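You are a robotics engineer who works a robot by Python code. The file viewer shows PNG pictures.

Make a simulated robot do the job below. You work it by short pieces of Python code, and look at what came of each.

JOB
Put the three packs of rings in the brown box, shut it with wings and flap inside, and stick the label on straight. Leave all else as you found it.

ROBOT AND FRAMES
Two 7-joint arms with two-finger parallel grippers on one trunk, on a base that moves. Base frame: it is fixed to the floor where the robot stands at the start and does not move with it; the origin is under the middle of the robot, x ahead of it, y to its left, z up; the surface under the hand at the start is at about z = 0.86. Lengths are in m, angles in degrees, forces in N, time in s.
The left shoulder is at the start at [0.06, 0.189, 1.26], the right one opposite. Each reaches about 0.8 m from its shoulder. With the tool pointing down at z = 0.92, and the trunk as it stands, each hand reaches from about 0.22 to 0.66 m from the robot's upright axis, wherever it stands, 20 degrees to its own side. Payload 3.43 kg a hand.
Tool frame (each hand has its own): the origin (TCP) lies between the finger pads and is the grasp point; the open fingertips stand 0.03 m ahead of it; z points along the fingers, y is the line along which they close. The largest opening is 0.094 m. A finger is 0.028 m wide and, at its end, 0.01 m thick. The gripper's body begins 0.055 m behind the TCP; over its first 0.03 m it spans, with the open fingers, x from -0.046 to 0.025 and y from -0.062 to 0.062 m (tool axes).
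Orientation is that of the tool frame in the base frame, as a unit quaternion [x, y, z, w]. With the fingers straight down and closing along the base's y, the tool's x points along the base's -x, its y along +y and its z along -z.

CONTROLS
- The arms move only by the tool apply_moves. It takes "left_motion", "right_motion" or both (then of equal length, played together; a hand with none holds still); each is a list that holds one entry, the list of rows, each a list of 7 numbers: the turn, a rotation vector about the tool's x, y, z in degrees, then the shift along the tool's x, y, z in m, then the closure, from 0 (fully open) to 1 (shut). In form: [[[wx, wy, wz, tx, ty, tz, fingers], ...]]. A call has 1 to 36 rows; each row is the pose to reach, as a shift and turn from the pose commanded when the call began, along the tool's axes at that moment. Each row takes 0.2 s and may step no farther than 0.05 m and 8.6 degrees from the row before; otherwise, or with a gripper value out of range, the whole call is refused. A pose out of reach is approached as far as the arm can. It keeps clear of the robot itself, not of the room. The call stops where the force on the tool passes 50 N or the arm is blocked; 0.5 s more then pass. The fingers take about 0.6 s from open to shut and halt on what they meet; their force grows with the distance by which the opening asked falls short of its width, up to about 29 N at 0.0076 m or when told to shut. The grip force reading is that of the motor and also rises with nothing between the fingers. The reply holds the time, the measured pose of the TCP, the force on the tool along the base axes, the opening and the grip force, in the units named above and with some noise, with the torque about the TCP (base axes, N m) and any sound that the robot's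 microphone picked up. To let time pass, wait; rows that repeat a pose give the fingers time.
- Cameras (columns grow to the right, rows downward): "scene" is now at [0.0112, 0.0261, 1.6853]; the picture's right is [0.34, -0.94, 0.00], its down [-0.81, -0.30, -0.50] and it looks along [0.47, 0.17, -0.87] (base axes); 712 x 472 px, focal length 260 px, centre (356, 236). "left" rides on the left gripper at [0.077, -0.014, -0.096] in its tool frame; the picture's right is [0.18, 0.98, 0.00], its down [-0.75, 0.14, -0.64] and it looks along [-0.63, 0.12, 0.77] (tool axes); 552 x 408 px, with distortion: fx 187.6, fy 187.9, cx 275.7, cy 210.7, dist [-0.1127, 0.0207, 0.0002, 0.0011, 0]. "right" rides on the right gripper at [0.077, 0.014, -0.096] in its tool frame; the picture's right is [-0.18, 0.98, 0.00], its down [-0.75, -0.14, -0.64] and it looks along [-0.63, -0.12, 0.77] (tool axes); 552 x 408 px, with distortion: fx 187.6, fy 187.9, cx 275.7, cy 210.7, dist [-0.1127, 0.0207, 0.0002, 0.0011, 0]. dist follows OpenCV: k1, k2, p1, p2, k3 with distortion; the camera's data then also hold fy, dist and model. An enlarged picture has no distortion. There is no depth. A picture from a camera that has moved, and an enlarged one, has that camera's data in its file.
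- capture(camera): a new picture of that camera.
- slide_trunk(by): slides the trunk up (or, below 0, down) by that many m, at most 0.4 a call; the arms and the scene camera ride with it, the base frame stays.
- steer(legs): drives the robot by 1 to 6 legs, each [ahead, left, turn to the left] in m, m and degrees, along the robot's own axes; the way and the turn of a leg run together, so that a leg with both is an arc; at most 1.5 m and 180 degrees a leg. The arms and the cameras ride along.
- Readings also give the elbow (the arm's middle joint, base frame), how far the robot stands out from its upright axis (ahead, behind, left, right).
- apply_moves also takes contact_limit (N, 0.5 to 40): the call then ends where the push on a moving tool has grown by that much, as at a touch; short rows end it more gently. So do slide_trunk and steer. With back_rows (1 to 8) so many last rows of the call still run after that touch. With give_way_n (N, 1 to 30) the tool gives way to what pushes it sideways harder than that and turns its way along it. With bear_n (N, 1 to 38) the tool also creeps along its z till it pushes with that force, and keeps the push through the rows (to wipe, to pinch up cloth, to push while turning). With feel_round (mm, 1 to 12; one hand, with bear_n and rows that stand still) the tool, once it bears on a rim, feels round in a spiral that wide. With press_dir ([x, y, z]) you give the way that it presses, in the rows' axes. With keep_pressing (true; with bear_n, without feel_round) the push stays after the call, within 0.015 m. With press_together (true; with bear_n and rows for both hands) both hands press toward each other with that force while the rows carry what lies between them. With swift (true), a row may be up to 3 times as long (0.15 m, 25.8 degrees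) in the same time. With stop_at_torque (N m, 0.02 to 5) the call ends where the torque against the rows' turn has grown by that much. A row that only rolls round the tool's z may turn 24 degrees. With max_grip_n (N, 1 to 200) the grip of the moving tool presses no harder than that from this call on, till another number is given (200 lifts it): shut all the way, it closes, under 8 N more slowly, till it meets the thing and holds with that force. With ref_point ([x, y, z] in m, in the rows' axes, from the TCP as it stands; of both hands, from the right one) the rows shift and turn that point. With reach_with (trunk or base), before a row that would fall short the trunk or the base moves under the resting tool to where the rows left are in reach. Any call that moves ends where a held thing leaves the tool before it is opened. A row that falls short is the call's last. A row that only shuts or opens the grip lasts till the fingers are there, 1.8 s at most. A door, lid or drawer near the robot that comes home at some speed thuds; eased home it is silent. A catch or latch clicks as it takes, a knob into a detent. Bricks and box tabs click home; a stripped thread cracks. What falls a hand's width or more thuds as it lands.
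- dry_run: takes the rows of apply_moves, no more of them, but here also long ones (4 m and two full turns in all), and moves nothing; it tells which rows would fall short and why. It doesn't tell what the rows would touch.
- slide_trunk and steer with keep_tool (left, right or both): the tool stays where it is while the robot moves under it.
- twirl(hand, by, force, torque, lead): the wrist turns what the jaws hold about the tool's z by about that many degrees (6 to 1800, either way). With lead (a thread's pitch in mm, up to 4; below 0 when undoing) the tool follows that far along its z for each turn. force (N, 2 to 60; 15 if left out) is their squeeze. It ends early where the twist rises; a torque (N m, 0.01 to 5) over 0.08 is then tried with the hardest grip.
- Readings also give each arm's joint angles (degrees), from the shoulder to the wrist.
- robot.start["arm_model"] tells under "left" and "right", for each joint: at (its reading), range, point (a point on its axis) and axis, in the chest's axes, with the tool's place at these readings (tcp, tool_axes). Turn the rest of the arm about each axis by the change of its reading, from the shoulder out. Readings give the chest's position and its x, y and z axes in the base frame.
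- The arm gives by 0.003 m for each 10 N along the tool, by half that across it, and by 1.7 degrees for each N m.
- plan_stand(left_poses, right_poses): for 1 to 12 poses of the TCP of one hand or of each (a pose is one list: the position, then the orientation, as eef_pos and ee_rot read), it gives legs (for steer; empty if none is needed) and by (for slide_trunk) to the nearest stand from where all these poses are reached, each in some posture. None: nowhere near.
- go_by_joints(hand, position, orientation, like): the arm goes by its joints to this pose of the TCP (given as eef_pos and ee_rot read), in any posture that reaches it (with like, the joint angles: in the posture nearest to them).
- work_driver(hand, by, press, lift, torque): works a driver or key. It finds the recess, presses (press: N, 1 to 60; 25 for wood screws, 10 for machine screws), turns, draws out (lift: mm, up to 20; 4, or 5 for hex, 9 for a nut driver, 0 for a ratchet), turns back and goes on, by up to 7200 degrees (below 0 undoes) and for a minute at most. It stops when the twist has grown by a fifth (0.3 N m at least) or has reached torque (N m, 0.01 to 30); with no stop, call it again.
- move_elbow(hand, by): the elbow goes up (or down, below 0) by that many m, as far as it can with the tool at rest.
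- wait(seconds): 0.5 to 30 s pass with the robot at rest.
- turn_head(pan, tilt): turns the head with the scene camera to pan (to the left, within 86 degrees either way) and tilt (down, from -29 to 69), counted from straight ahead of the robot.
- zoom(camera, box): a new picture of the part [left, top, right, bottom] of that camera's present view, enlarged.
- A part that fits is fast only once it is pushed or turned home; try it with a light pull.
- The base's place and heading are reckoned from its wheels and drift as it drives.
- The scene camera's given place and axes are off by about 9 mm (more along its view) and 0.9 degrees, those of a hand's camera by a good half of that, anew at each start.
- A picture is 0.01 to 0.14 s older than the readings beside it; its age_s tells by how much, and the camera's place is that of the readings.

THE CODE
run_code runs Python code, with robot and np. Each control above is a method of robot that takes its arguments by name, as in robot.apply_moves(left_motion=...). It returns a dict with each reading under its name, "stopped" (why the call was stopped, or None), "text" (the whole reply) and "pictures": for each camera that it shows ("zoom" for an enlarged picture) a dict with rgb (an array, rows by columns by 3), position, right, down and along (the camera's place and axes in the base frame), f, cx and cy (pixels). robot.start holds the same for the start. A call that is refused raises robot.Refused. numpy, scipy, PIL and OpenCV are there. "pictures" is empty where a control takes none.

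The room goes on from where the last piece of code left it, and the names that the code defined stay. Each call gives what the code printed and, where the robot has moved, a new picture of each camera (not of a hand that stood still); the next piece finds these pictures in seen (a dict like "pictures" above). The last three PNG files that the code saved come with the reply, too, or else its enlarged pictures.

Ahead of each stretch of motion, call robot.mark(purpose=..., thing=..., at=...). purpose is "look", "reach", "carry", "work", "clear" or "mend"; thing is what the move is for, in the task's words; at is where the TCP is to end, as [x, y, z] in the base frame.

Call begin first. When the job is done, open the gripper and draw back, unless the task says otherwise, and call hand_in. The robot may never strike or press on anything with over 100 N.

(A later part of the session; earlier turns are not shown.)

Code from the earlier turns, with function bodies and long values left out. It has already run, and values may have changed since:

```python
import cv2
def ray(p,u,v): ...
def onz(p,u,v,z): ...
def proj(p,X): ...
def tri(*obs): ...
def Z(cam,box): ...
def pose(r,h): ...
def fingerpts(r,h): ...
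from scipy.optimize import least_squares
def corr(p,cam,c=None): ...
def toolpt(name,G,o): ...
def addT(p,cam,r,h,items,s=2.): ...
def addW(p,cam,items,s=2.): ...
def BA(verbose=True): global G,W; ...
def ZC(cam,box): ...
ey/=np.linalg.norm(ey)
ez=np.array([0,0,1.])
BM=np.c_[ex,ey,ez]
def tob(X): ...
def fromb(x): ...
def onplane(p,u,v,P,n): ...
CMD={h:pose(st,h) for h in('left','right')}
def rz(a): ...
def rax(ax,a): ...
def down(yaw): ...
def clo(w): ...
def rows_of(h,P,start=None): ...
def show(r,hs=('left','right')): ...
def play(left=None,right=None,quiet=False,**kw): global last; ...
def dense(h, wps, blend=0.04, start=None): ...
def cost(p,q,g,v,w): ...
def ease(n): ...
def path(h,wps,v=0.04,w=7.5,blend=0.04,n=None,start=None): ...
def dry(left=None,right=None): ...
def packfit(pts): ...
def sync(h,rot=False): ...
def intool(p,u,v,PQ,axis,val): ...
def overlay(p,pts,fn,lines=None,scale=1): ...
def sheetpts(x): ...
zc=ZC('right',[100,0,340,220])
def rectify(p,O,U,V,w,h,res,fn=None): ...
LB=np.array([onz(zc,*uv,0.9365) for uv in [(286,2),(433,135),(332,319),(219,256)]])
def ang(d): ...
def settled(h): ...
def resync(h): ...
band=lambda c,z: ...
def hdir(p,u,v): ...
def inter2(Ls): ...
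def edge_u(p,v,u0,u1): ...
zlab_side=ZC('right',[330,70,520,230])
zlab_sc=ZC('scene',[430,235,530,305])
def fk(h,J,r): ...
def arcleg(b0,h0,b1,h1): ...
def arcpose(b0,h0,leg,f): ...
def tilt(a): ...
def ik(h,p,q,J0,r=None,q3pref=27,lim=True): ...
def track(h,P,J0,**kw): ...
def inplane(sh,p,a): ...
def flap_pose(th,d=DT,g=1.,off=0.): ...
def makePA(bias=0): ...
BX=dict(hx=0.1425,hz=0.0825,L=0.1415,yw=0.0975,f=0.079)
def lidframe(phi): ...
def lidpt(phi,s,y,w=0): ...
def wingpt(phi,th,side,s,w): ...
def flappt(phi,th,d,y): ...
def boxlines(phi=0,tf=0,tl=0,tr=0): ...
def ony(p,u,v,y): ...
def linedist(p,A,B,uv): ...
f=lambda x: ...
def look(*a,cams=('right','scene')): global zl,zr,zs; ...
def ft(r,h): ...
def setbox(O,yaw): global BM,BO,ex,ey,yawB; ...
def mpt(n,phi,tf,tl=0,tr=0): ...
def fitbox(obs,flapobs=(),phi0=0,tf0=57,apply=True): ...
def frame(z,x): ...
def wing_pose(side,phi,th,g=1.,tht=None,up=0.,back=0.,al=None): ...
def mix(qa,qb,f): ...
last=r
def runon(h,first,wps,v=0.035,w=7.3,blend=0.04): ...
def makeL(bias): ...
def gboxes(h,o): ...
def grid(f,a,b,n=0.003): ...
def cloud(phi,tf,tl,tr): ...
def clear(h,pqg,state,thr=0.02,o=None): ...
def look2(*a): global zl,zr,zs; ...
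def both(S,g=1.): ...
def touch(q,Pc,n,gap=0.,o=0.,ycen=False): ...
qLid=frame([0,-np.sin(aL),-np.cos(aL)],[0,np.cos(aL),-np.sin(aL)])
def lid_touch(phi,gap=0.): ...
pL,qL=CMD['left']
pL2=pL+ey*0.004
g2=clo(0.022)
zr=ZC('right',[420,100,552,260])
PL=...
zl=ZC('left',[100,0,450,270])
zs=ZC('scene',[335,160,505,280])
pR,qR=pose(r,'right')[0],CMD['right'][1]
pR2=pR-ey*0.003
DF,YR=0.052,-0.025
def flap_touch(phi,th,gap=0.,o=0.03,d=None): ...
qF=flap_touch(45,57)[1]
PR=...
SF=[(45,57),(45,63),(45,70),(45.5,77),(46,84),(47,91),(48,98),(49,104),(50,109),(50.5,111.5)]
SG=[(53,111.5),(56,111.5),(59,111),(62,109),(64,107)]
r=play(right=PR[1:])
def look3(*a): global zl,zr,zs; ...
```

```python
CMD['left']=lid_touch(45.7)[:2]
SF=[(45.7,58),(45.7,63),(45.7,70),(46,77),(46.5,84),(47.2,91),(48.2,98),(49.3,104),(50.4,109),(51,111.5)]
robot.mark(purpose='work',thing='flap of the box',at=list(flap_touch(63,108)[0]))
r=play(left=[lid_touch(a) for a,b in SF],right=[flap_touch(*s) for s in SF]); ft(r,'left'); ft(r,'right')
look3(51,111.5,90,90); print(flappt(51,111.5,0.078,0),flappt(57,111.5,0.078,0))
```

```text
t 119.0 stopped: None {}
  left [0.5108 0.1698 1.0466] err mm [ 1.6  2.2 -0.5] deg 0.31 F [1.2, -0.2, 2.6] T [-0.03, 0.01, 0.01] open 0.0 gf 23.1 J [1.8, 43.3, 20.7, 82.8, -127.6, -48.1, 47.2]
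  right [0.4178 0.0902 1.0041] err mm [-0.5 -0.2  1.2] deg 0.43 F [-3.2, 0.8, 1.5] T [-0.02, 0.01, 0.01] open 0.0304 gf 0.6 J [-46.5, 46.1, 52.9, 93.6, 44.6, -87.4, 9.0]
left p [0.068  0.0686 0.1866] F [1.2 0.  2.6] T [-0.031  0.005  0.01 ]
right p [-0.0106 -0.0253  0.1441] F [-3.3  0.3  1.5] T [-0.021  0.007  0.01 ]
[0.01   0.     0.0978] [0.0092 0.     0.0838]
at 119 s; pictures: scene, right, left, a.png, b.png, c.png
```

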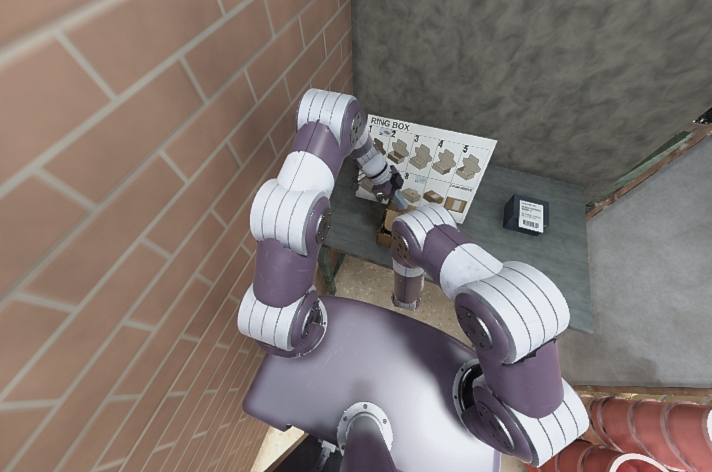

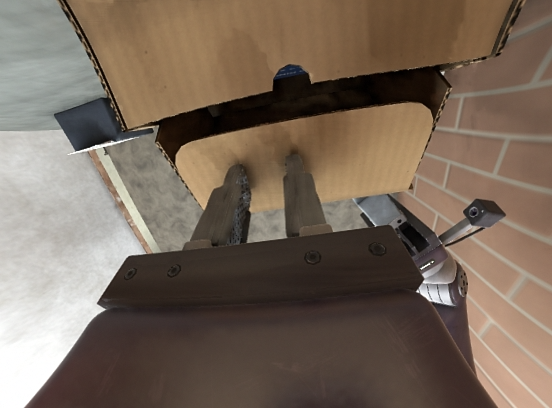

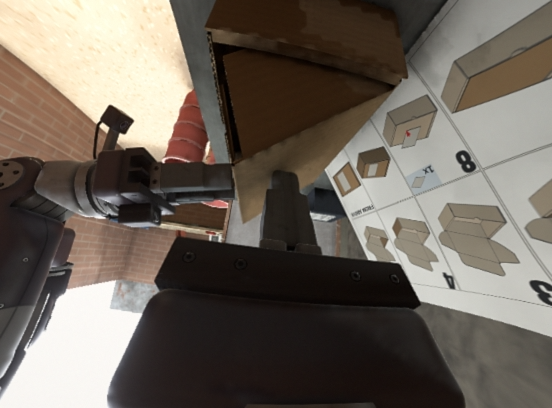

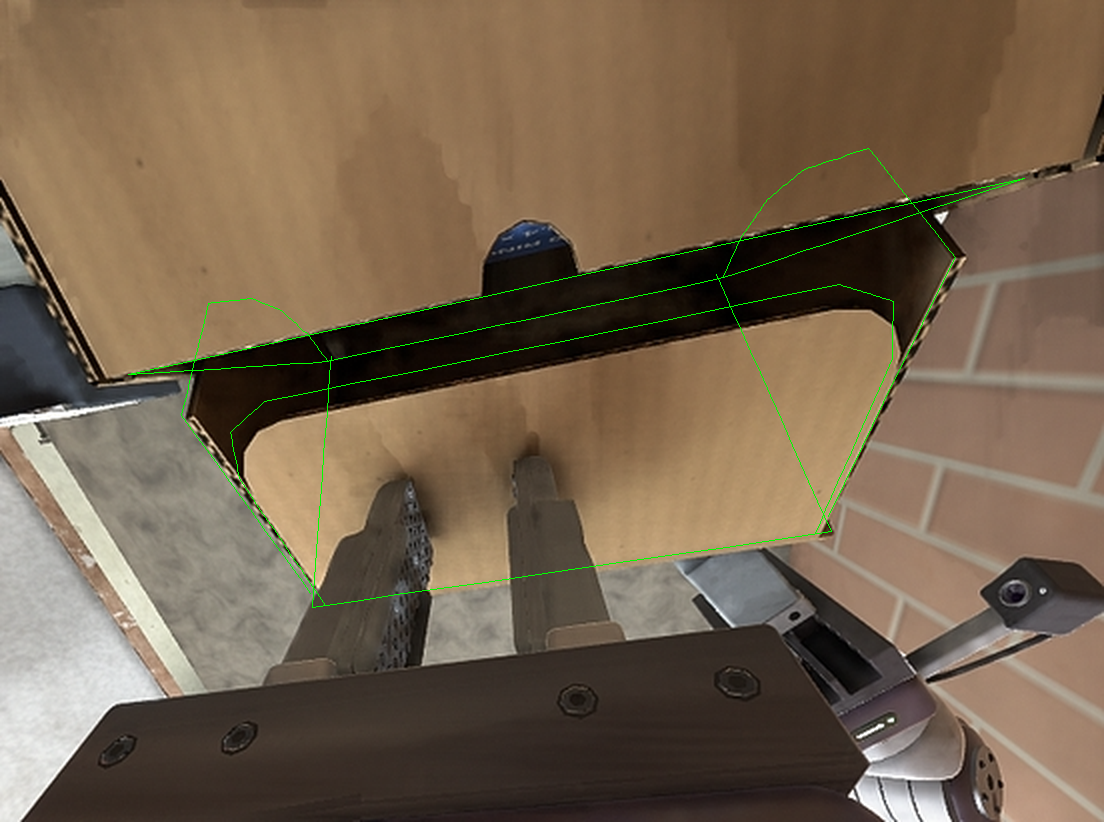

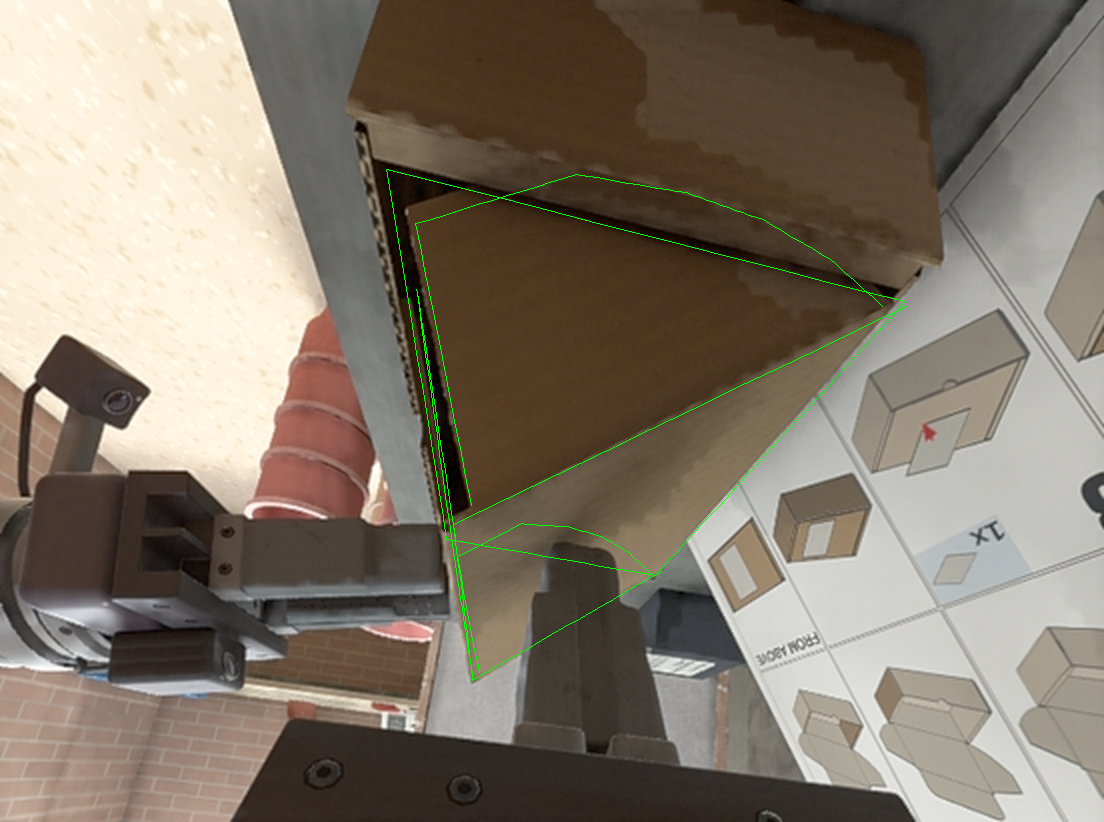

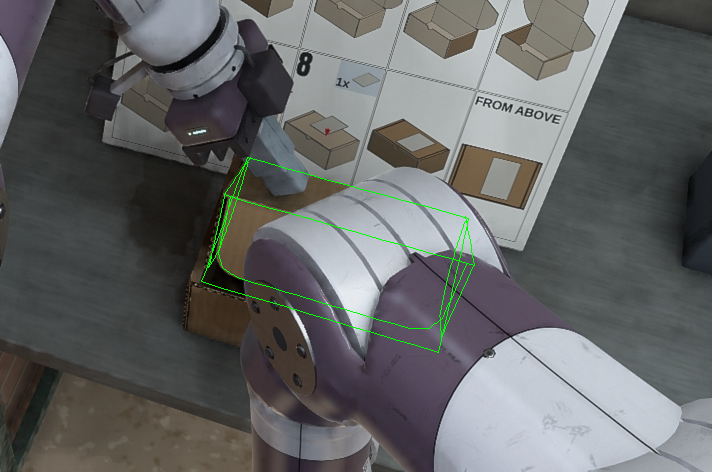

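```python
for fl in (0.075,0.076,0.077,0.078):
    s=least_squares(lambda x:[linedist(zr,flappt(x[0],x[1],fl,-.05),flappt(x[0],x[1],fl,.05),uv) for uv in [(150,207.5),(275,180.5),(400,155.5)]]+[linedist(zr,lidpt(x[0],BX['L'],-.05),lidpt(x[0],BX['L'],.05),uv) for uv in [(235,292),(350,275)]],[51,110])
    t=flappt(*s.x,fl,0); print(fl,s.x,t,'x at entry',BX['hx']-np.linalg.norm(t-lidframe(0)[0]))
```

```text
0.075 [ 51.0398 110.239 ] [0.0094 0.     0.1011] x at entry 0.008148709882933342
0.076 [ 51.0398 108.3456] [0.0067 0.     0.101 ] x at entry 0.00549986269528599
0.077 [ 51.0398 106.6348] [0.0042 0.     0.1009] x at entry 0.0030412331423546324
0.078 [ 51.0398 105.0695] [0.0018 0.     0.1008] x at entry 0.0007312904477892457
at 119 s; pictures: none, as the robot has not moved
```

```python
BX['f']=0.076
SG=[(51.5,113.5),(53,115.5),(55.5,116),(58,116),(60.5,115),(62.5,113),(64,111)]
for s in SG: print(s,flappt(*s,0.076,0),clear('right',flap_touch(*s),(*s,90,90)))
d=dry(left=[lid_touch(a) for a,b in SG],right=[flap_touch(*s) for s in SG])
r=play(left=[lid_touch(a) for a,b in SG],right=[flap_touch(*s) for s in SG],contact_limit=10); ft(r,'left'); ft(r,'right')
look3(64,109,90,90)
```

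```text
(51.5, 113.5) [0.0131 0.     0.0979] {'flap': (1.6, 'tipp')}
(53, 115.5) [0.0153 0.     0.0939] {'flap': (1.6, 'tipp')}
(55.5, 116) [0.0156 0.     0.0882] {'flap': (1.6, 'tipp')}
(58, 116) [0.0155 0.     0.0826] {'flap': (1.6, 'tipp')}
(60.5, 115) [0.0143 0.     0.0771] {'walls': (15.6, 'tipp'), 'flap': (1.6, 'tipp')}
(62.5, 113) [0.012  0.     0.0727] {'walls': (11.2, 'tipp'), 'flap': (1.6, 'tipp')}
(64, 111) [0.0096 0.     0.0695] {'walls': (7.9, 'tipp'), 'flap': (1.6, 'tipp')}
every row is in reach
t 121.1 stopped: None {}
  left [0.498  0.1706 1.0252] err mm [ 2.6  0.7 -0.8] deg 0.31 F [1.7, -2.0, 2.6] T [-0.12, -0.02, 0.04] open 0.0 gf 22.5 J [1.8, 43.6, 23.3, 84.1, -124.3, -45.7, 42.5]
  right [0.4086 0.091  0.9696] err mm [-0.7 -0.9  1.2] deg 0.3 F [-2.3, -0.2, -0.1] T [-0.01, -0.01, 0.03] open 0.0303 gf 0.0 J [-48.9, 60.4, 54.2, 80.3, 48.9, -98.1, 11.2]
left p [0.0552 0.0672 0.1652] F [ 2.  -1.7  2.6] T [-0.115 -0.039  0.04 ]
right p [-0.0198 -0.026   0.1096] F [-2.2 -0.6 -0.1] T [-0.008 -0.012  0.03 ]
at 121 s; pictures: scene, right, left, a.png, b.png, c.png
```

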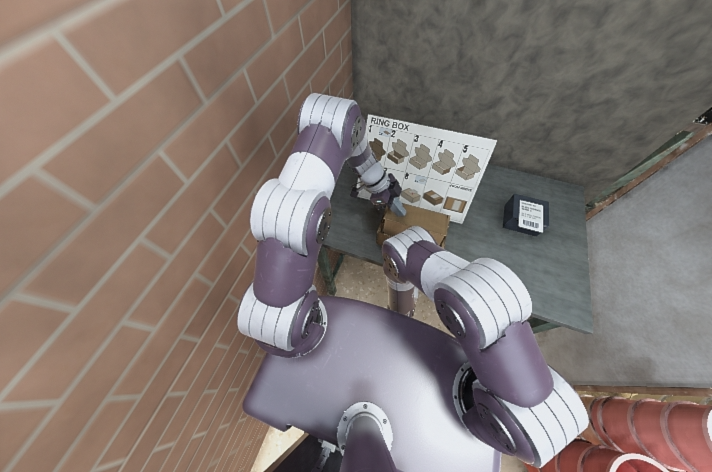

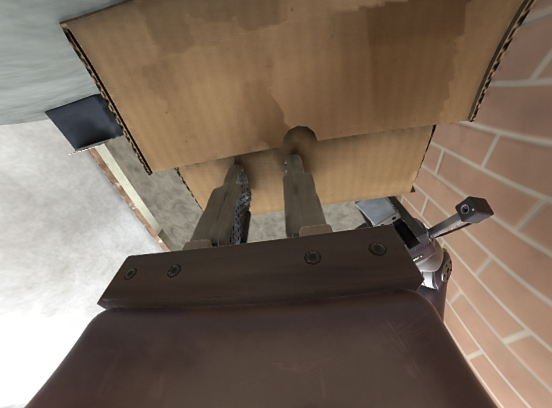

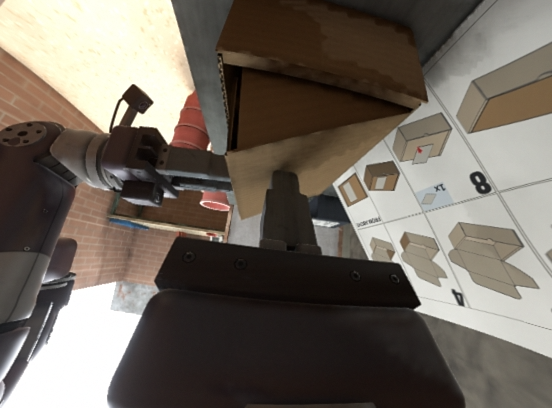

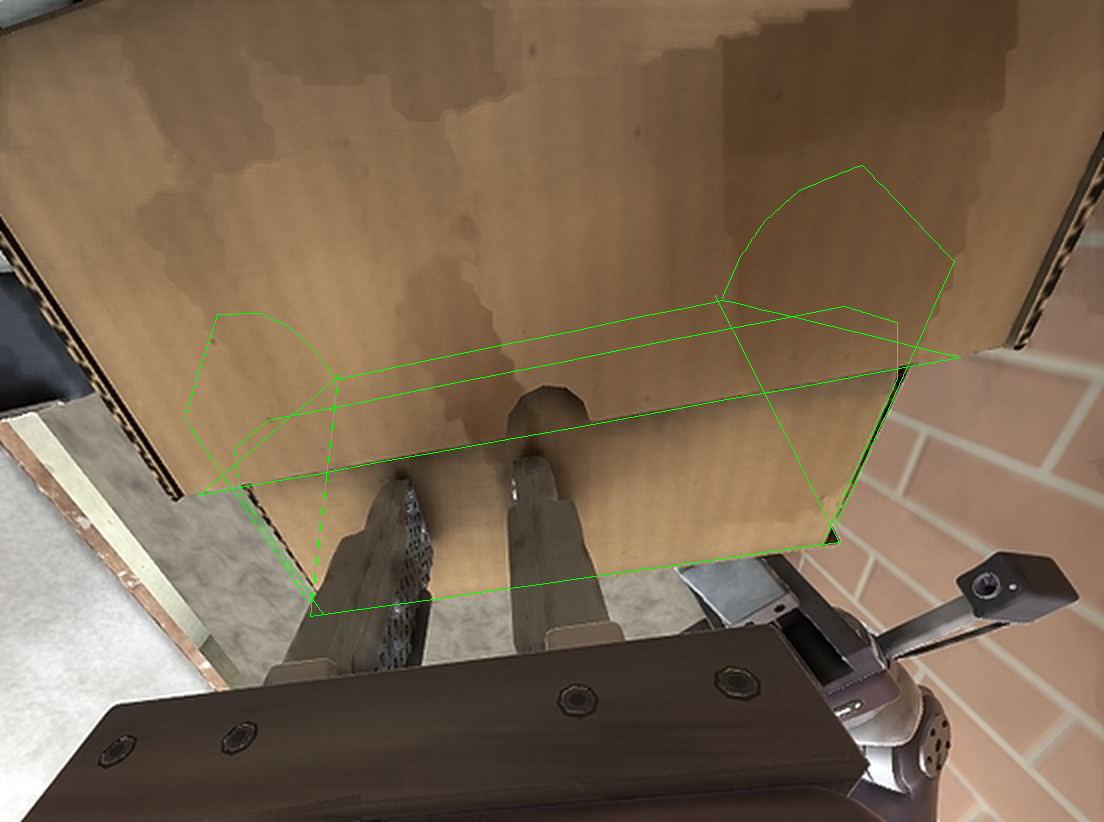

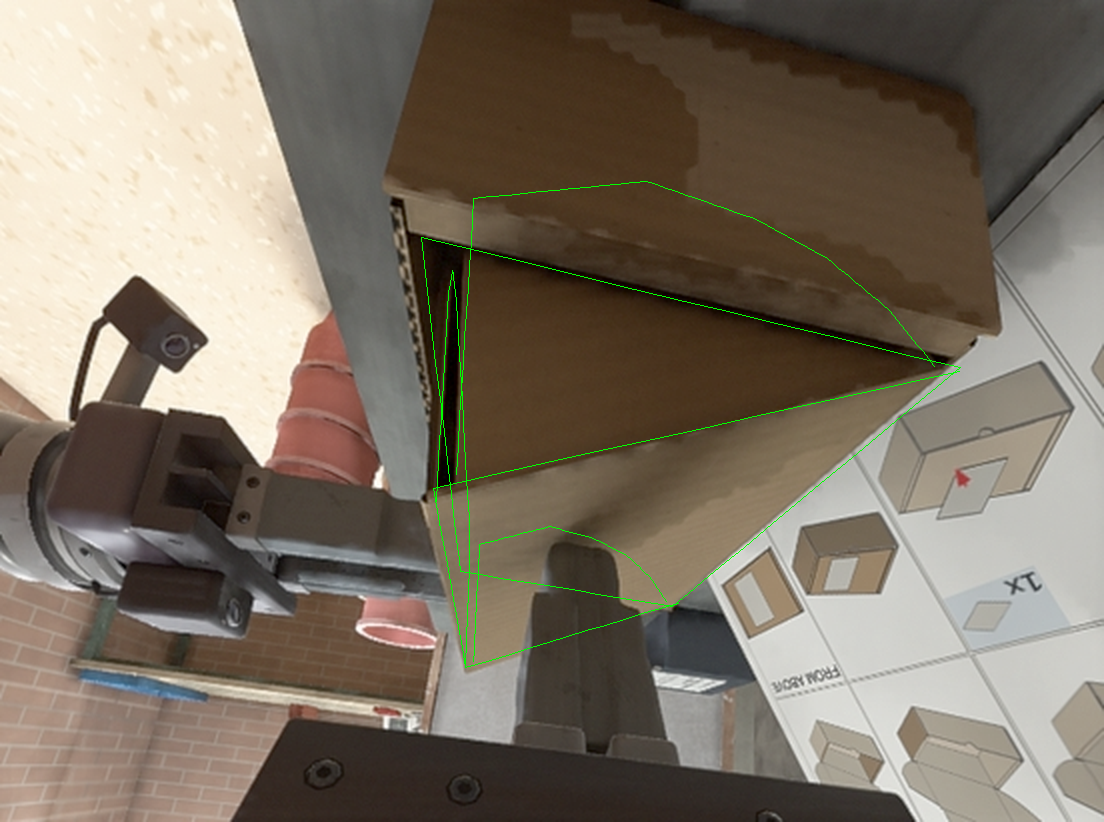

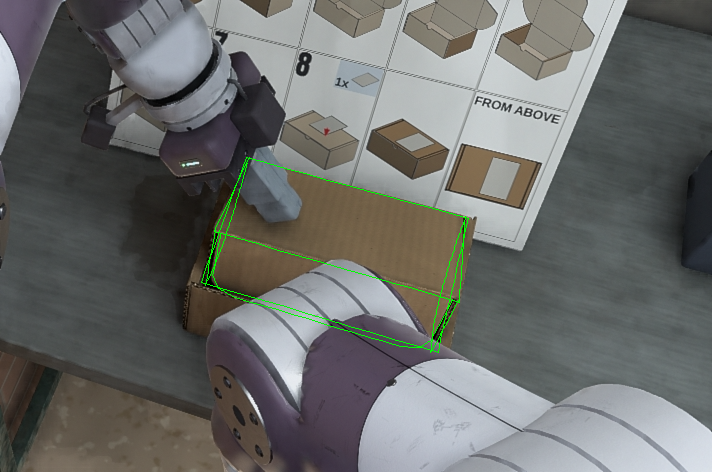

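```python
zs=ZC('scene',[480,180,580,247])
LBn=np.array([[0.547,-0.3181,0.9365],[0.5578,-0.2428,0.9365],[0.6715,-0.2604,0.9365],[0.6601,-0.3348,0.9365]])
def whitequad(p,seed,thr=None):
    im=np.array(p['rgb']).astype(np.uint8); g=im.min(2); u,v=map(int,seed); thr=thr or 0.62*np.percentile(g[max(v-25,0):v+25,max(u-25,0):u+25],85)
    cs,_=cv2.findContours((g>thr).astype(np.uint8),cv2.RETR_EXTERNAL,cv2.CHAIN_APPROX_NONE)
    c=max([c for c in cs if cv2.pointPolygonTest(c,(u,v),False)>=0],key=cv2.contourArea)
    return c[:,0].astype(float)
def fitlabel(p,z,guess):
    c=whitequad(p,proj(p,guess.mean(0))[0]); X=np.array([onz(p,u,v,z) for u,v in c[::2]])[:,:2]
    def f(x):
        d=(X-x[:2])@np.array([[np.cos(x[2]),-np.sin(x[2])],[np.sin(x[2]),np.cos(x[2])]]); return np.maximum(abs(d[:,0])-x[3]/2,abs(d[:,1])-x[4]/2)*1000
    s=least_squares(f,[*guess.mean(0)[:2],np.radians(ang(guess[3]-guess[0])),0.114,0.075],loss='cauchy',f_scale=0.6,x_scale=0.01); x=s.x.copy(); x[2]=np.degrees(x[2]); return x
lab=fitlabel(zs,0.9365,LBn); print(lab, fitlabel(zlab_sc,0.9365,LB), fitlabel(zc,0.9365,LB))
print(tri((zlab_sc,392,411),(zlab_side,438,95),(zc,286,2)),tri((zlab_sc,219,331),(zlab_side,379,280),(zc,433,135)),tri((zlab_sc,459,196),(zlab_side,91,229),(zc,219,256)))
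def label_pose(lab,z,depth,g,tau=90):
    a=rz(lab[2]).apply([1,0,0]); F=np.r_[lab[:2],z]-a*0.057; q=rax(np.cross(ez,a),-tau)*down(lab[2]+90)
    return (F+a*depth-q.apply([0,0,0.03]),q,g)
pre=label_pose(lab,0.9365,-0.035,clo(0.03)); q0=CMD['right'][1]
PR=path('right',[(fromb([-0.052,-0.03,0.118]),q0,clo(.03)),(fromb([-0.04,-0.21,0.125]),mix(q0,pre[1],0.55),clo(.03)),(label_pose(lab,0.940,-0.10,0)[0],pre[1],clo(.03)),pre],blend=0.04,v=0.035)
phis=[64,65,67.5,70.5,73.5,76.5,79.5,82.5,85,87,88]
for i,Q in enumerate(PR): print(tob(Q[0]),clear('right',Q,(phis[min(i,len(phis)-1)],105,90,90)))
d=dry(right=PR+[label_pose(lab,0.9365,0.017,1)])
```

```text
[ 0.6077 -0.2891 -9.0013  0.1146  0.0756] [ 0.6101 -0.2856 -8.6534  0.1141  0.0755] [ 0.6115 -0.2867 -8.7     0.1128  0.0749]
(array([ 0.5496, -0.3161,  0.9336]), [0.0001, 0.0005, 0.0005]) (array([ 0.5605, -0.2407,  0.9342]), [0.0003, 0.0003, 0.0005]) (array([ 0.6622, -0.3328,  0.934 ]), [0.0002, 0.0008, 0.0009])
[-0.0322 -0.027   0.1122] {'walls': (11.7, 'tipm'), 'flap': (9.4, 'tipm')}
[-0.048  -0.0419  0.1175] {}
[-0.0497 -0.0611  0.1191] {}
[-0.0482 -0.0867  0.1202] {}
[-0.0464 -0.1137  0.1213] {}
[-0.0447 -0.1398  0.1223] {}
[-0.0429 -0.1659  0.1233] {}
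[-0.0399 -0.1915  0.1235] {}
[-0.0326 -0.2179  0.121 ] {}
[-0.0183 -0.2475  0.1144] {}
[-0.0017 -0.2763  0.1063] {}
[ 0.0144 -0.3042  0.0985] {}
[ 0.031  -0.333   0.0903] {}
[ 0.0489 -0.3563  0.0835] {}
[ 0.0771 -0.369   0.0788] {}
[ 0.1038 -0.3692  0.0772] {}
[ 0.1172 -0.3691  0.0765] {}
every row is in reach
at 121 s; pictures: scene, 247_zoom.png
```

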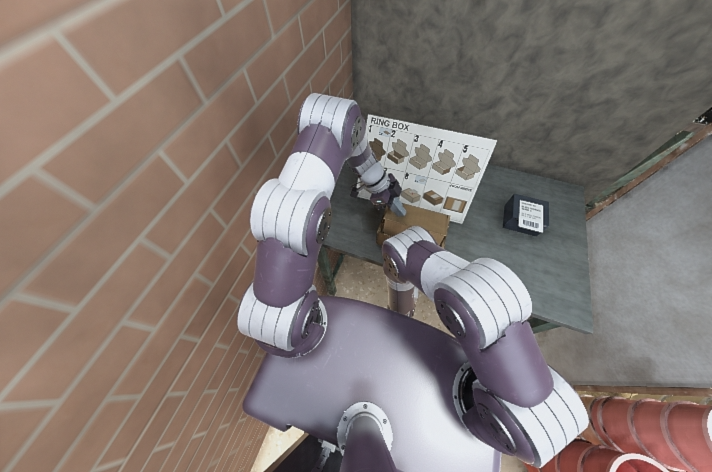

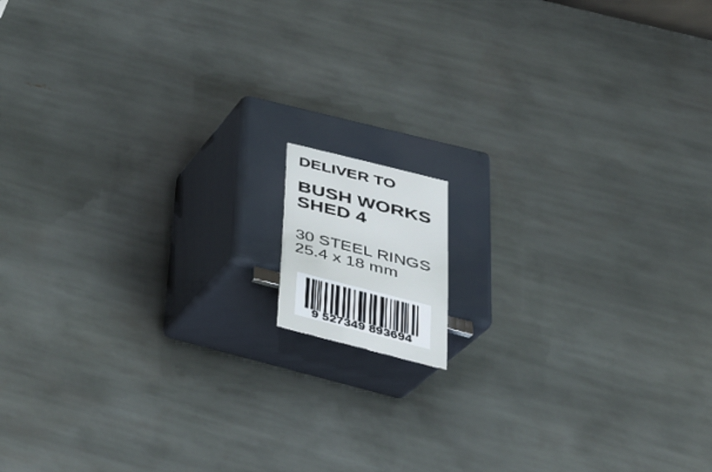

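```python
robot.mark(purpose='work',thing='lid of the box',at=list(lid_touch(90)[0]))
phis=[64,64.5,66,68,70.5,73,75.5,78,80,82,83.5,85,86,87,87.5,88,88]
r=play(left=[lid_touch(a) for a in phis],right=PR); ft(r,'left')
r=play(left=[lid_touch(a) for a in (89,90,90.7,91.3)],contact_limit=7); ft(r,'left')
zr=ZC('right',[170,60,552,350]); zl=ZC('left',[100,0,450,270]); zs=ZC('scene',[345,175,485,268])
zl['rgb']=255*(np.array(zl['rgb'])/255)**0.7
overlay(zr,[],'a.png',None,2); overlay(zl,[],'b.png',boxlines(90,90,90,90)[:2],2); overlay(zs,[],'c.png')
```

```text
t 125.0 stopped: None {}
  left [0.485  0.1696 0.9818] err mm [ 1.4 -2.3  0.8] deg 0.27 F [-0.6, -1.3, 1.5] T [-0.01, 0.04, 0.01] open 0.0 gf 22.9 J [1.8, 46.7, 27.0, 82.9, -119.7, -42.8, 36.0]
  right [ 0.487  -0.2698  0.9358] err mm [-0.2  0.2 -0.7] deg 0.23 F [0.1, 0.1, 0.3] T [0.0, 0.0, 0.05] open 0.0303 gf 0.0 J [29.9, 68.5, 59.0, 41.6, -31.6, -80.9, -84.3]
left p [0.0426 0.0641 0.1218] F [-0.4 -1.4  1.5] T [-0.016  0.038  0.01 ]
t 126.1 stopped: None {}
  left [0.4862 0.1725 0.975 ] err mm [2.6 0.6 0.5] deg 0.27 F [-1.1, 0.1, 3.3] T [-0.04, 0.07, 0.0] open 0.0 gf 22.8 J [1.9, 47.8, 27.1, 82.0, -119.4, -42.7, 35.6]
left p [0.0433 0.0672 0.115 ] F [-1.1 -0.1  3.3] T [-0.051  0.062  0.   ]
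at 126 s; pictures: scene, right, left, a.png, b.png, c.png
```

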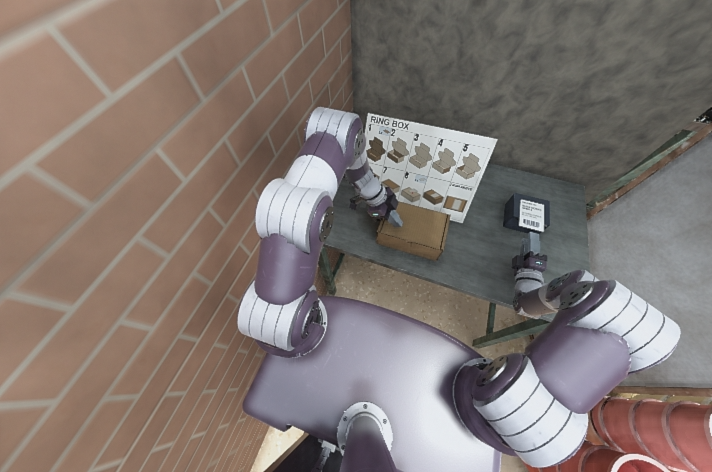

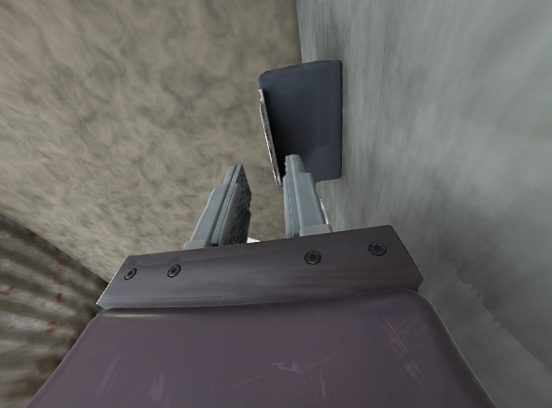

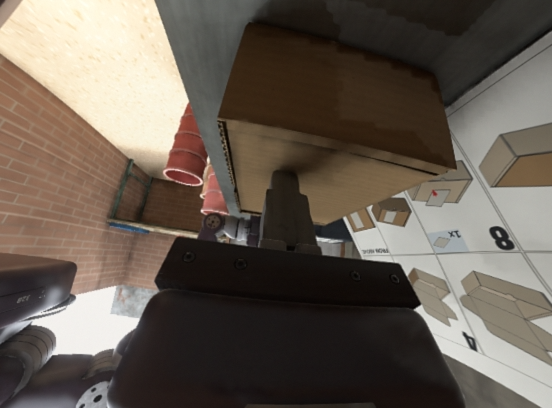

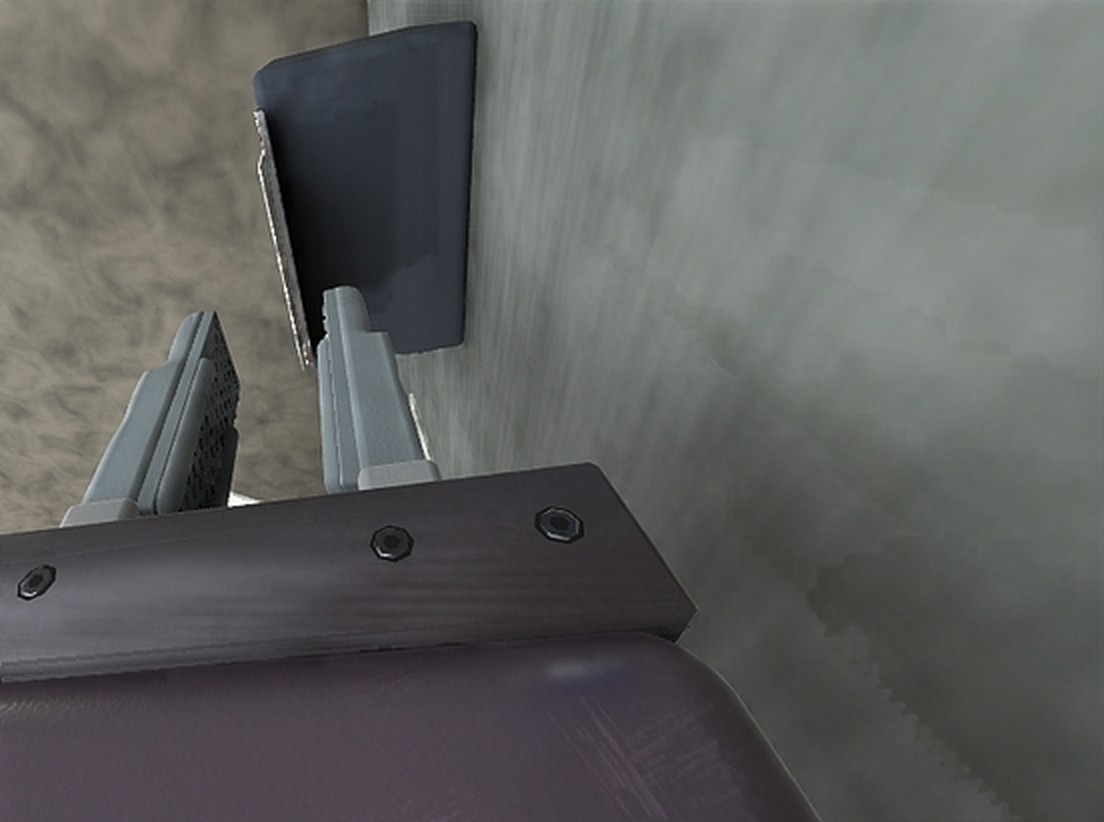

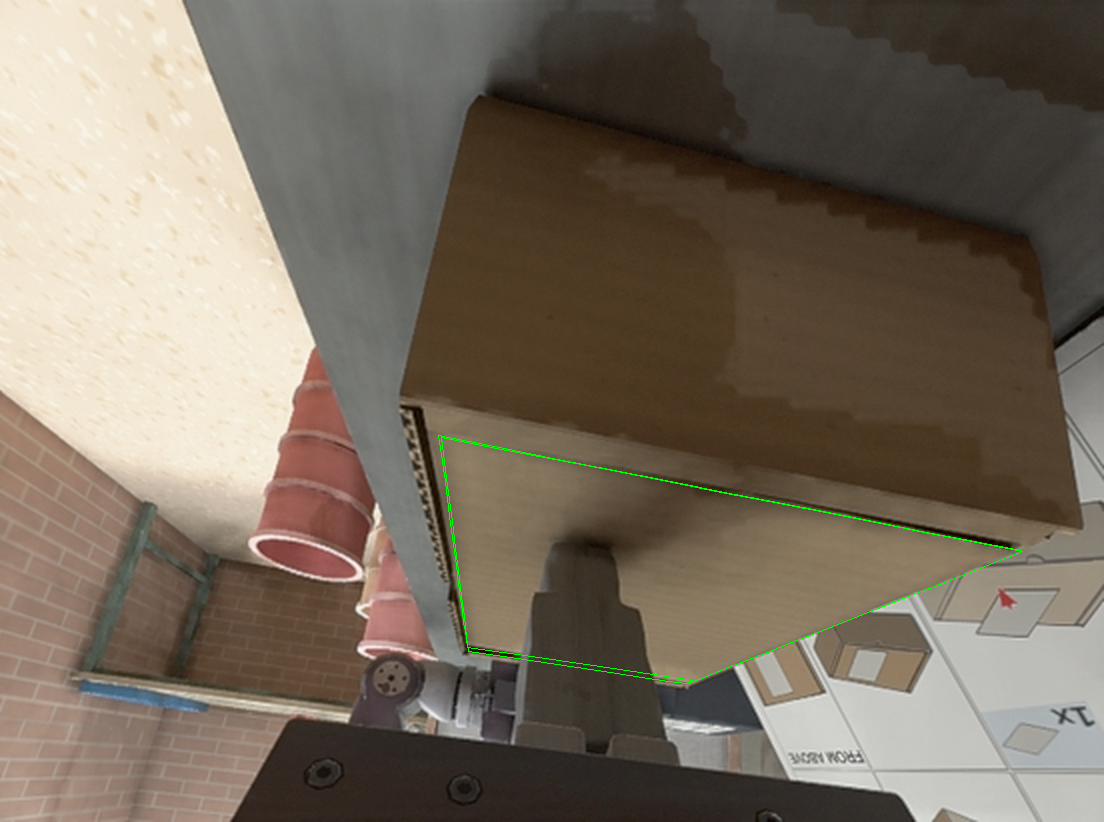

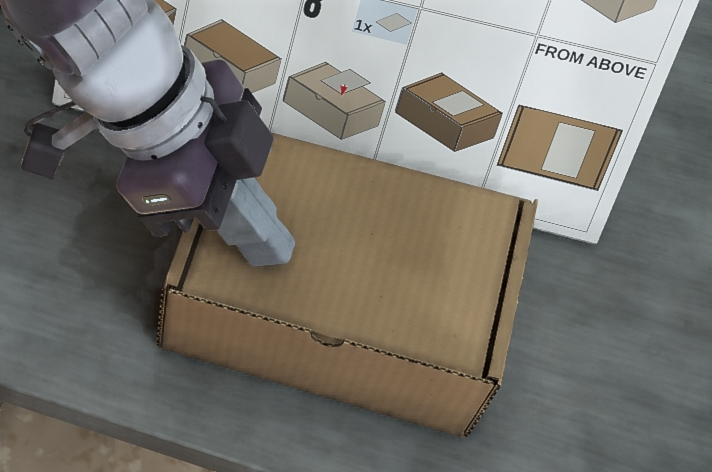

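```python
zr=ZC('right',[200,75,355,200]); zs=ZC('scene',[478,185,578,252])
lab=fitlabel(zs,0.9345,LBn); print(lab)
def labquad(lab,z,L=0.114,Wd=0.076):
    a=rz(lab[2]).apply([1,0,0]); b=np.cross(ez,a); c=np.r_[lab[:2],z]
    return np.array([c+a*L/2*i+b*Wd/2*j for i,j in[(-1,-1),(-1,1),(1,1),(1,-1),(-1,-1)]])
overlay(zr,labquad(lab,0.9345)[:2],'a.png',None,2)
print(proj(zr,labquad(lab,0.9345)[:2])*2,proj(zr,labquad(lab,0.9365)[:2])*2)
```

```text
[ 0.6093 -0.2905 -9.09    0.1148  0.0759]
[[455.4151 262.7543]
 [560.6593 759.6142]] [[439.9384 266.0415]
 [548.9726 761.4467]]
at 126 s; pictures: a.png
```

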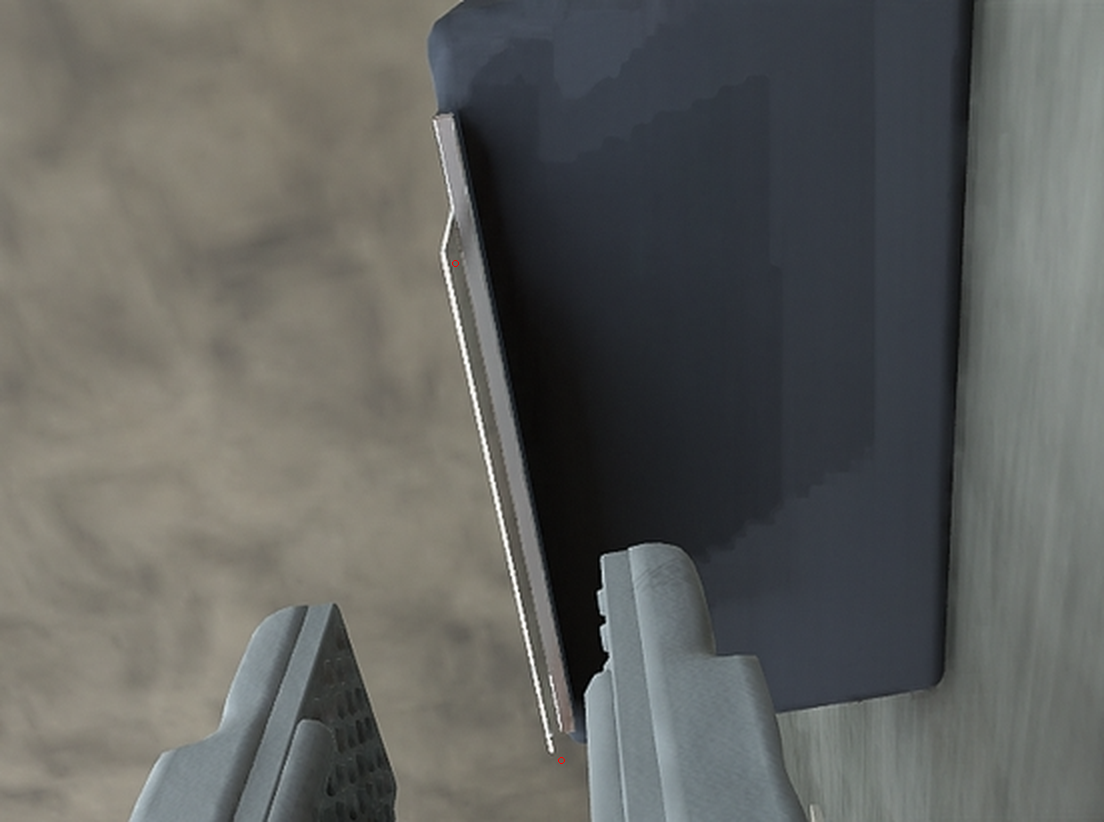

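```python
ZL=0.9357; lab=fitlabel(zs,ZL,LBn); Q=labquad(lab,ZL)
c=[tri((zr,*uv),(zs,*proj(zs,Q[i])[0])) for i,uv in enumerate([(222,126.5),(275.5,375)])]; print(c,Q[:2])
lab[:2]+=(c[0][0]+c[1][0]-Q[0]-Q[1])[:2]/2; lab[2]=-8.95
CMD['right']=((settled('right')[0]+np.array(last['right_eef_pos']))/2,CMD['right'][1]); print(CMD['right'][0],pre[0])
gp=label_pose(lab,ZL,0.016,clo(0.018))
waitL=touch(qLid,[0.085,0.06,0.083],[0,0,1],0.05)
robot.mark(purpose='reach',thing='label',at=list(gp[0]))
PR=path('right',[gp],v=0.018); PL=path('left',[(CMD['left'][0]+ez*0.025,qLid,1),waitL],v=0.025,n=len(PR),blend=0.015)
r=play(left=PL,right=PR)
r=play(right=[(gp[0],gp[1],1)],max_grip_n=20); ft(r,'right')
zr=ZC('right',[170,20,400,250]); zl=ZC('left',[100,0,450,270]); zs=ZC('scene',[360,170,580,316])
zl['rgb']=255*(np.array(zl['rgb'])/255)**0.7
overlay(zr,[],'a.png',None,2); overlay(zl,[],'b.png',None,2); overlay(zs,[],'c.png')
```

```text
[(array([ 0.5467, -0.3196,  0.9352]), [0.0008, 0.0008]), (array([ 0.5593, -0.2448,  0.9351]), [0.0012, 0.0012])] [[ 0.546  -0.3182  0.9357]
 [ 0.558  -0.2432  0.9357]]
[ 0.4883 -0.2696  0.937 ] [ 0.4872 -0.27    0.9365]
t 128.1 stopped: None {}
  left [0.5288 0.1618 1.0278] err mm [ 1.6 -2.8  0.7] deg 0.39 F [0.5, 0.5, -0.3] T [-0.02, -0.02, -0.01] open 0.0 gf 22.9 J [1.5, 48.3, 19.0, 77.8, -128.7, -49.0, 49.2]
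  right [ 0.5394 -0.2803  0.9362] err mm [ 0.2 -0.1  0.5] deg 0.33 F [-0.8, -0.2, -0.5] T [0.0, -0.02, 0.02] open 0.0195 gf 0.1 J [26.1, 75.4, 50.1, 35.3, -28.7, -73.2, -80.8]
t 133.3 stopped: None {}
  right [ 0.539  -0.2802  0.9359] err mm [-0.2 -0.   0.2] deg 0.11 F [1.1, 0.0, 1.2] T [0.04, -0.02, 0.01] open 0.0002 gf 9.8 J [26.1, 75.3, 50.2, 35.4, -28.7, -73.2, -81.1]
right p [ 0.1699 -0.3706  0.0759] F [1.1 0.2 1.2] T [ 0.043 -0.013  0.01 ]
at 133 s; pictures: scene, right, left, a.png, b.png, c.png
```

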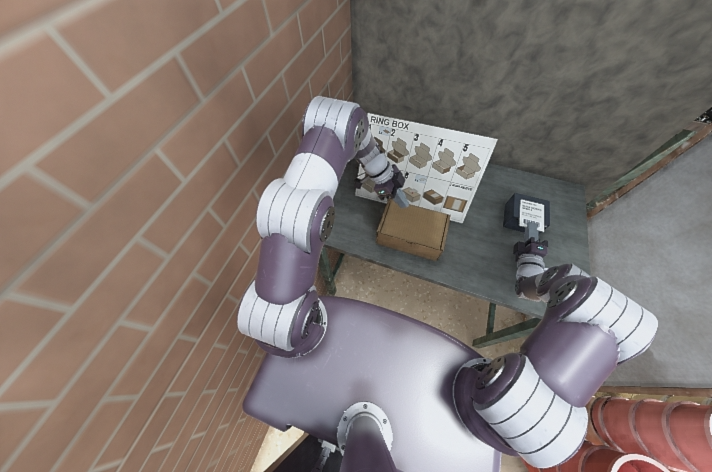

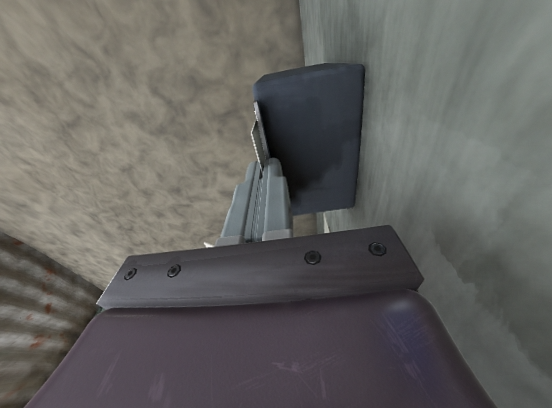

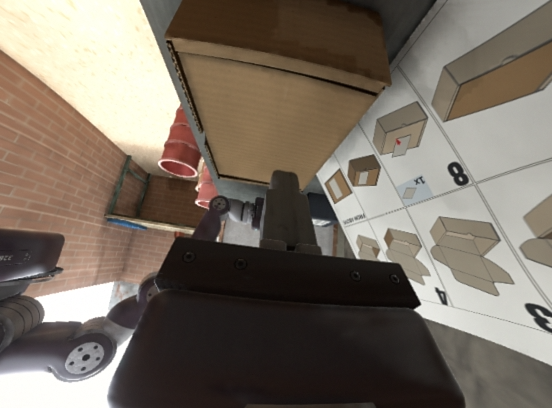

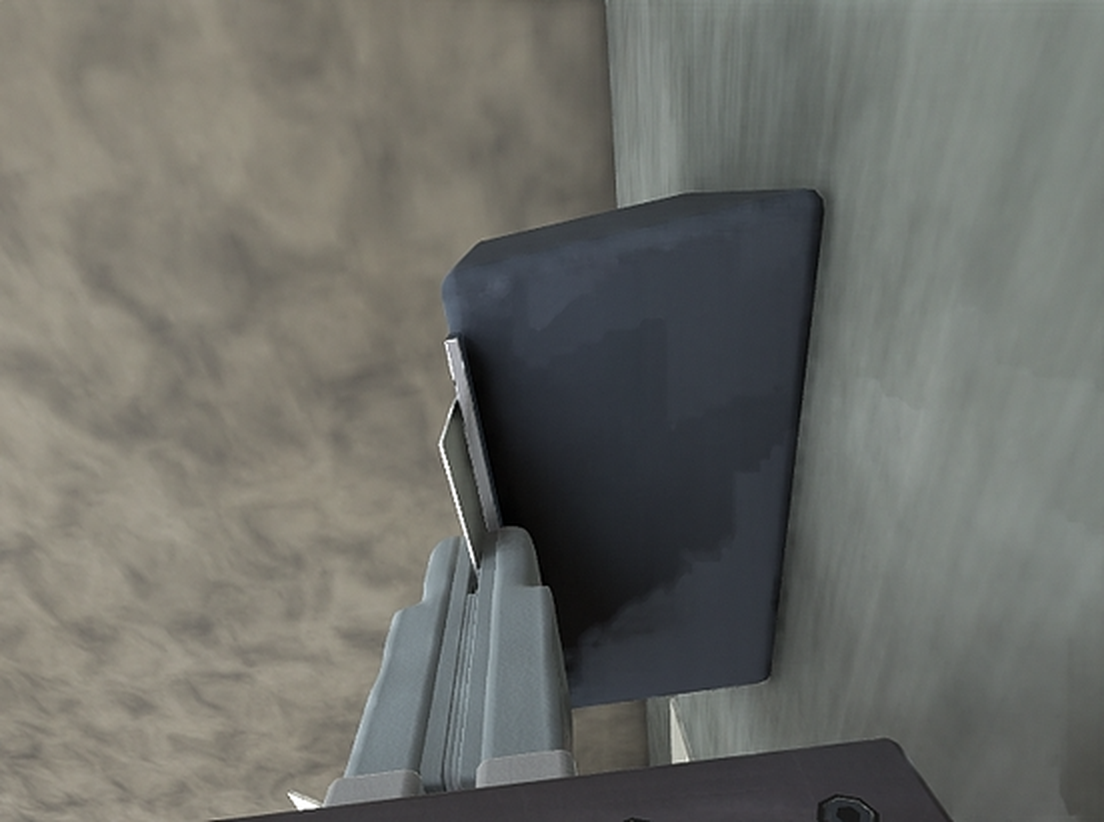

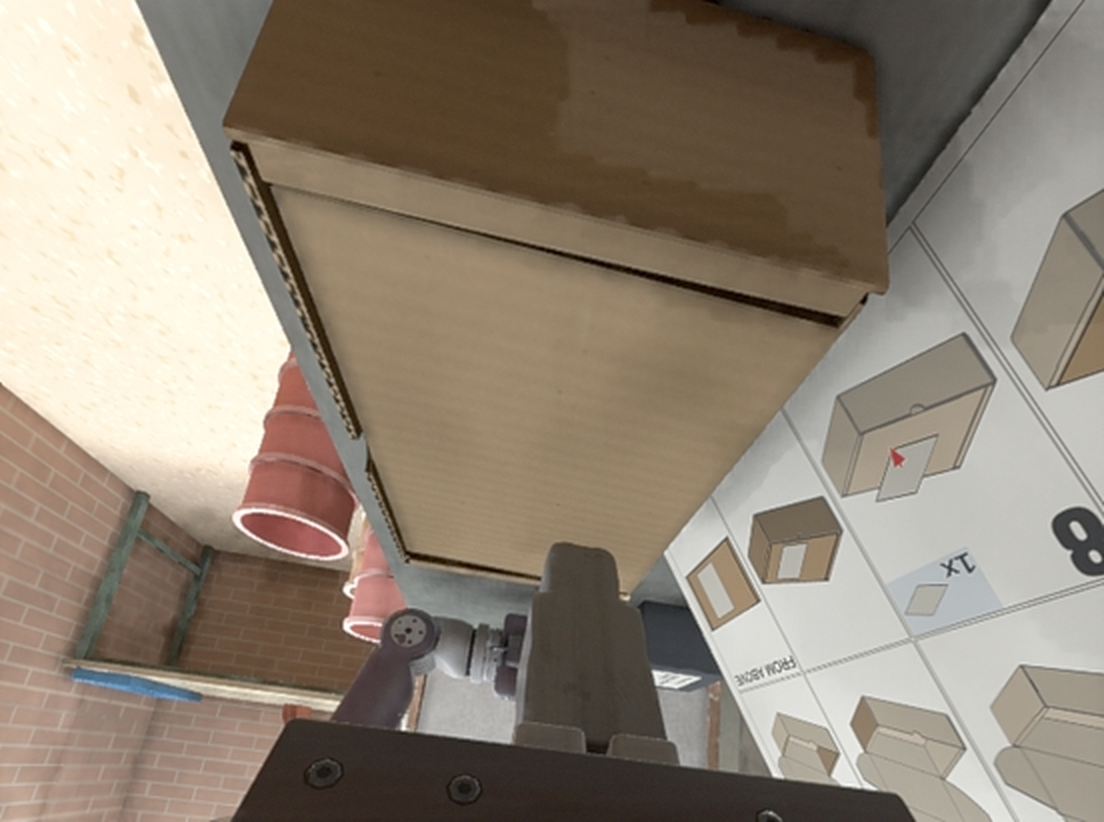

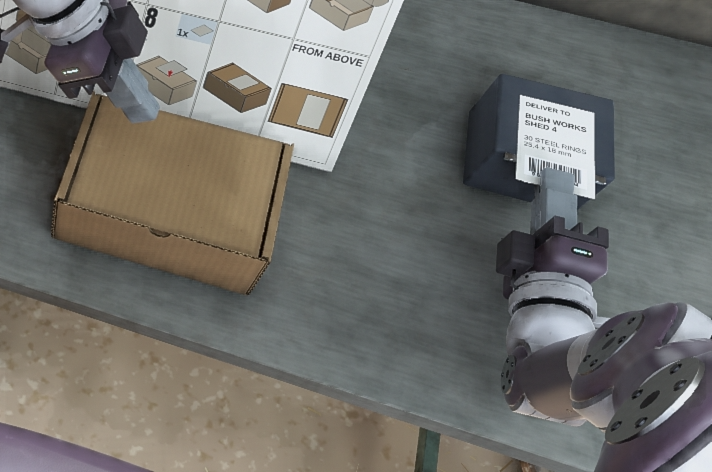

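```python
aLab=rz(lab[2]).apply([1,0,0])
robot.mark(purpose='carry',thing='label',at=list(fromb([0.002,-0.0196,0.10])))
P=[(gp[0]-aLab*b+ez*u,gp[1],1) for b,u in [(0.0005,0.001),(0.002,0.003),(0.005,0.006),(0.009,0.009),(0.013,0.012),(0.017,0.015)]]
r=play(right=P,max_grip_n=200,contact_limit=10); ft(r,'right'); print([l for l in r['text'].split('\n') if not l.startswith(('left','right','chest'))])
def look4(sb=[470,170,600,257]):
    global zr,zl,zs
    zr=ZC('right',[150,20,420,220]); zs=ZC('scene',sb)
    overlay(zr,[],'a.png',None,2); overlay(zs,[],'c.png')
look4()
```

```text
t 134.9 stopped: None {}
  right [ 0.521  -0.2795  0.9508] err mm [-1.4 -2.   0.1] deg 0.25 F [0.3, 0.5, -0.1] T [-0.03, 0.03, 0.01] open 0.0002 gf 10.6 J [27.6, 68.6, 55.2, 40.1, -29.8, -75.9, -82.3]
right p [ 0.1521 -0.3729  0.0908] F [ 0.2  0.5 -0.1] T [-0.035  0.025  0.01 ]
['time_s: 134.9', 'trunk travel left (down, up): [-0.836, 0.154]', 'robot x, y, heading: [-0.0017, 0.171, -9.9]', 'stands out: [0.624, 0.256, 0.265, 0.462]', 'head pan, tilt: [20.0, 60.0]']
at 135 s; pictures: scene, right, a.png, c.png
```

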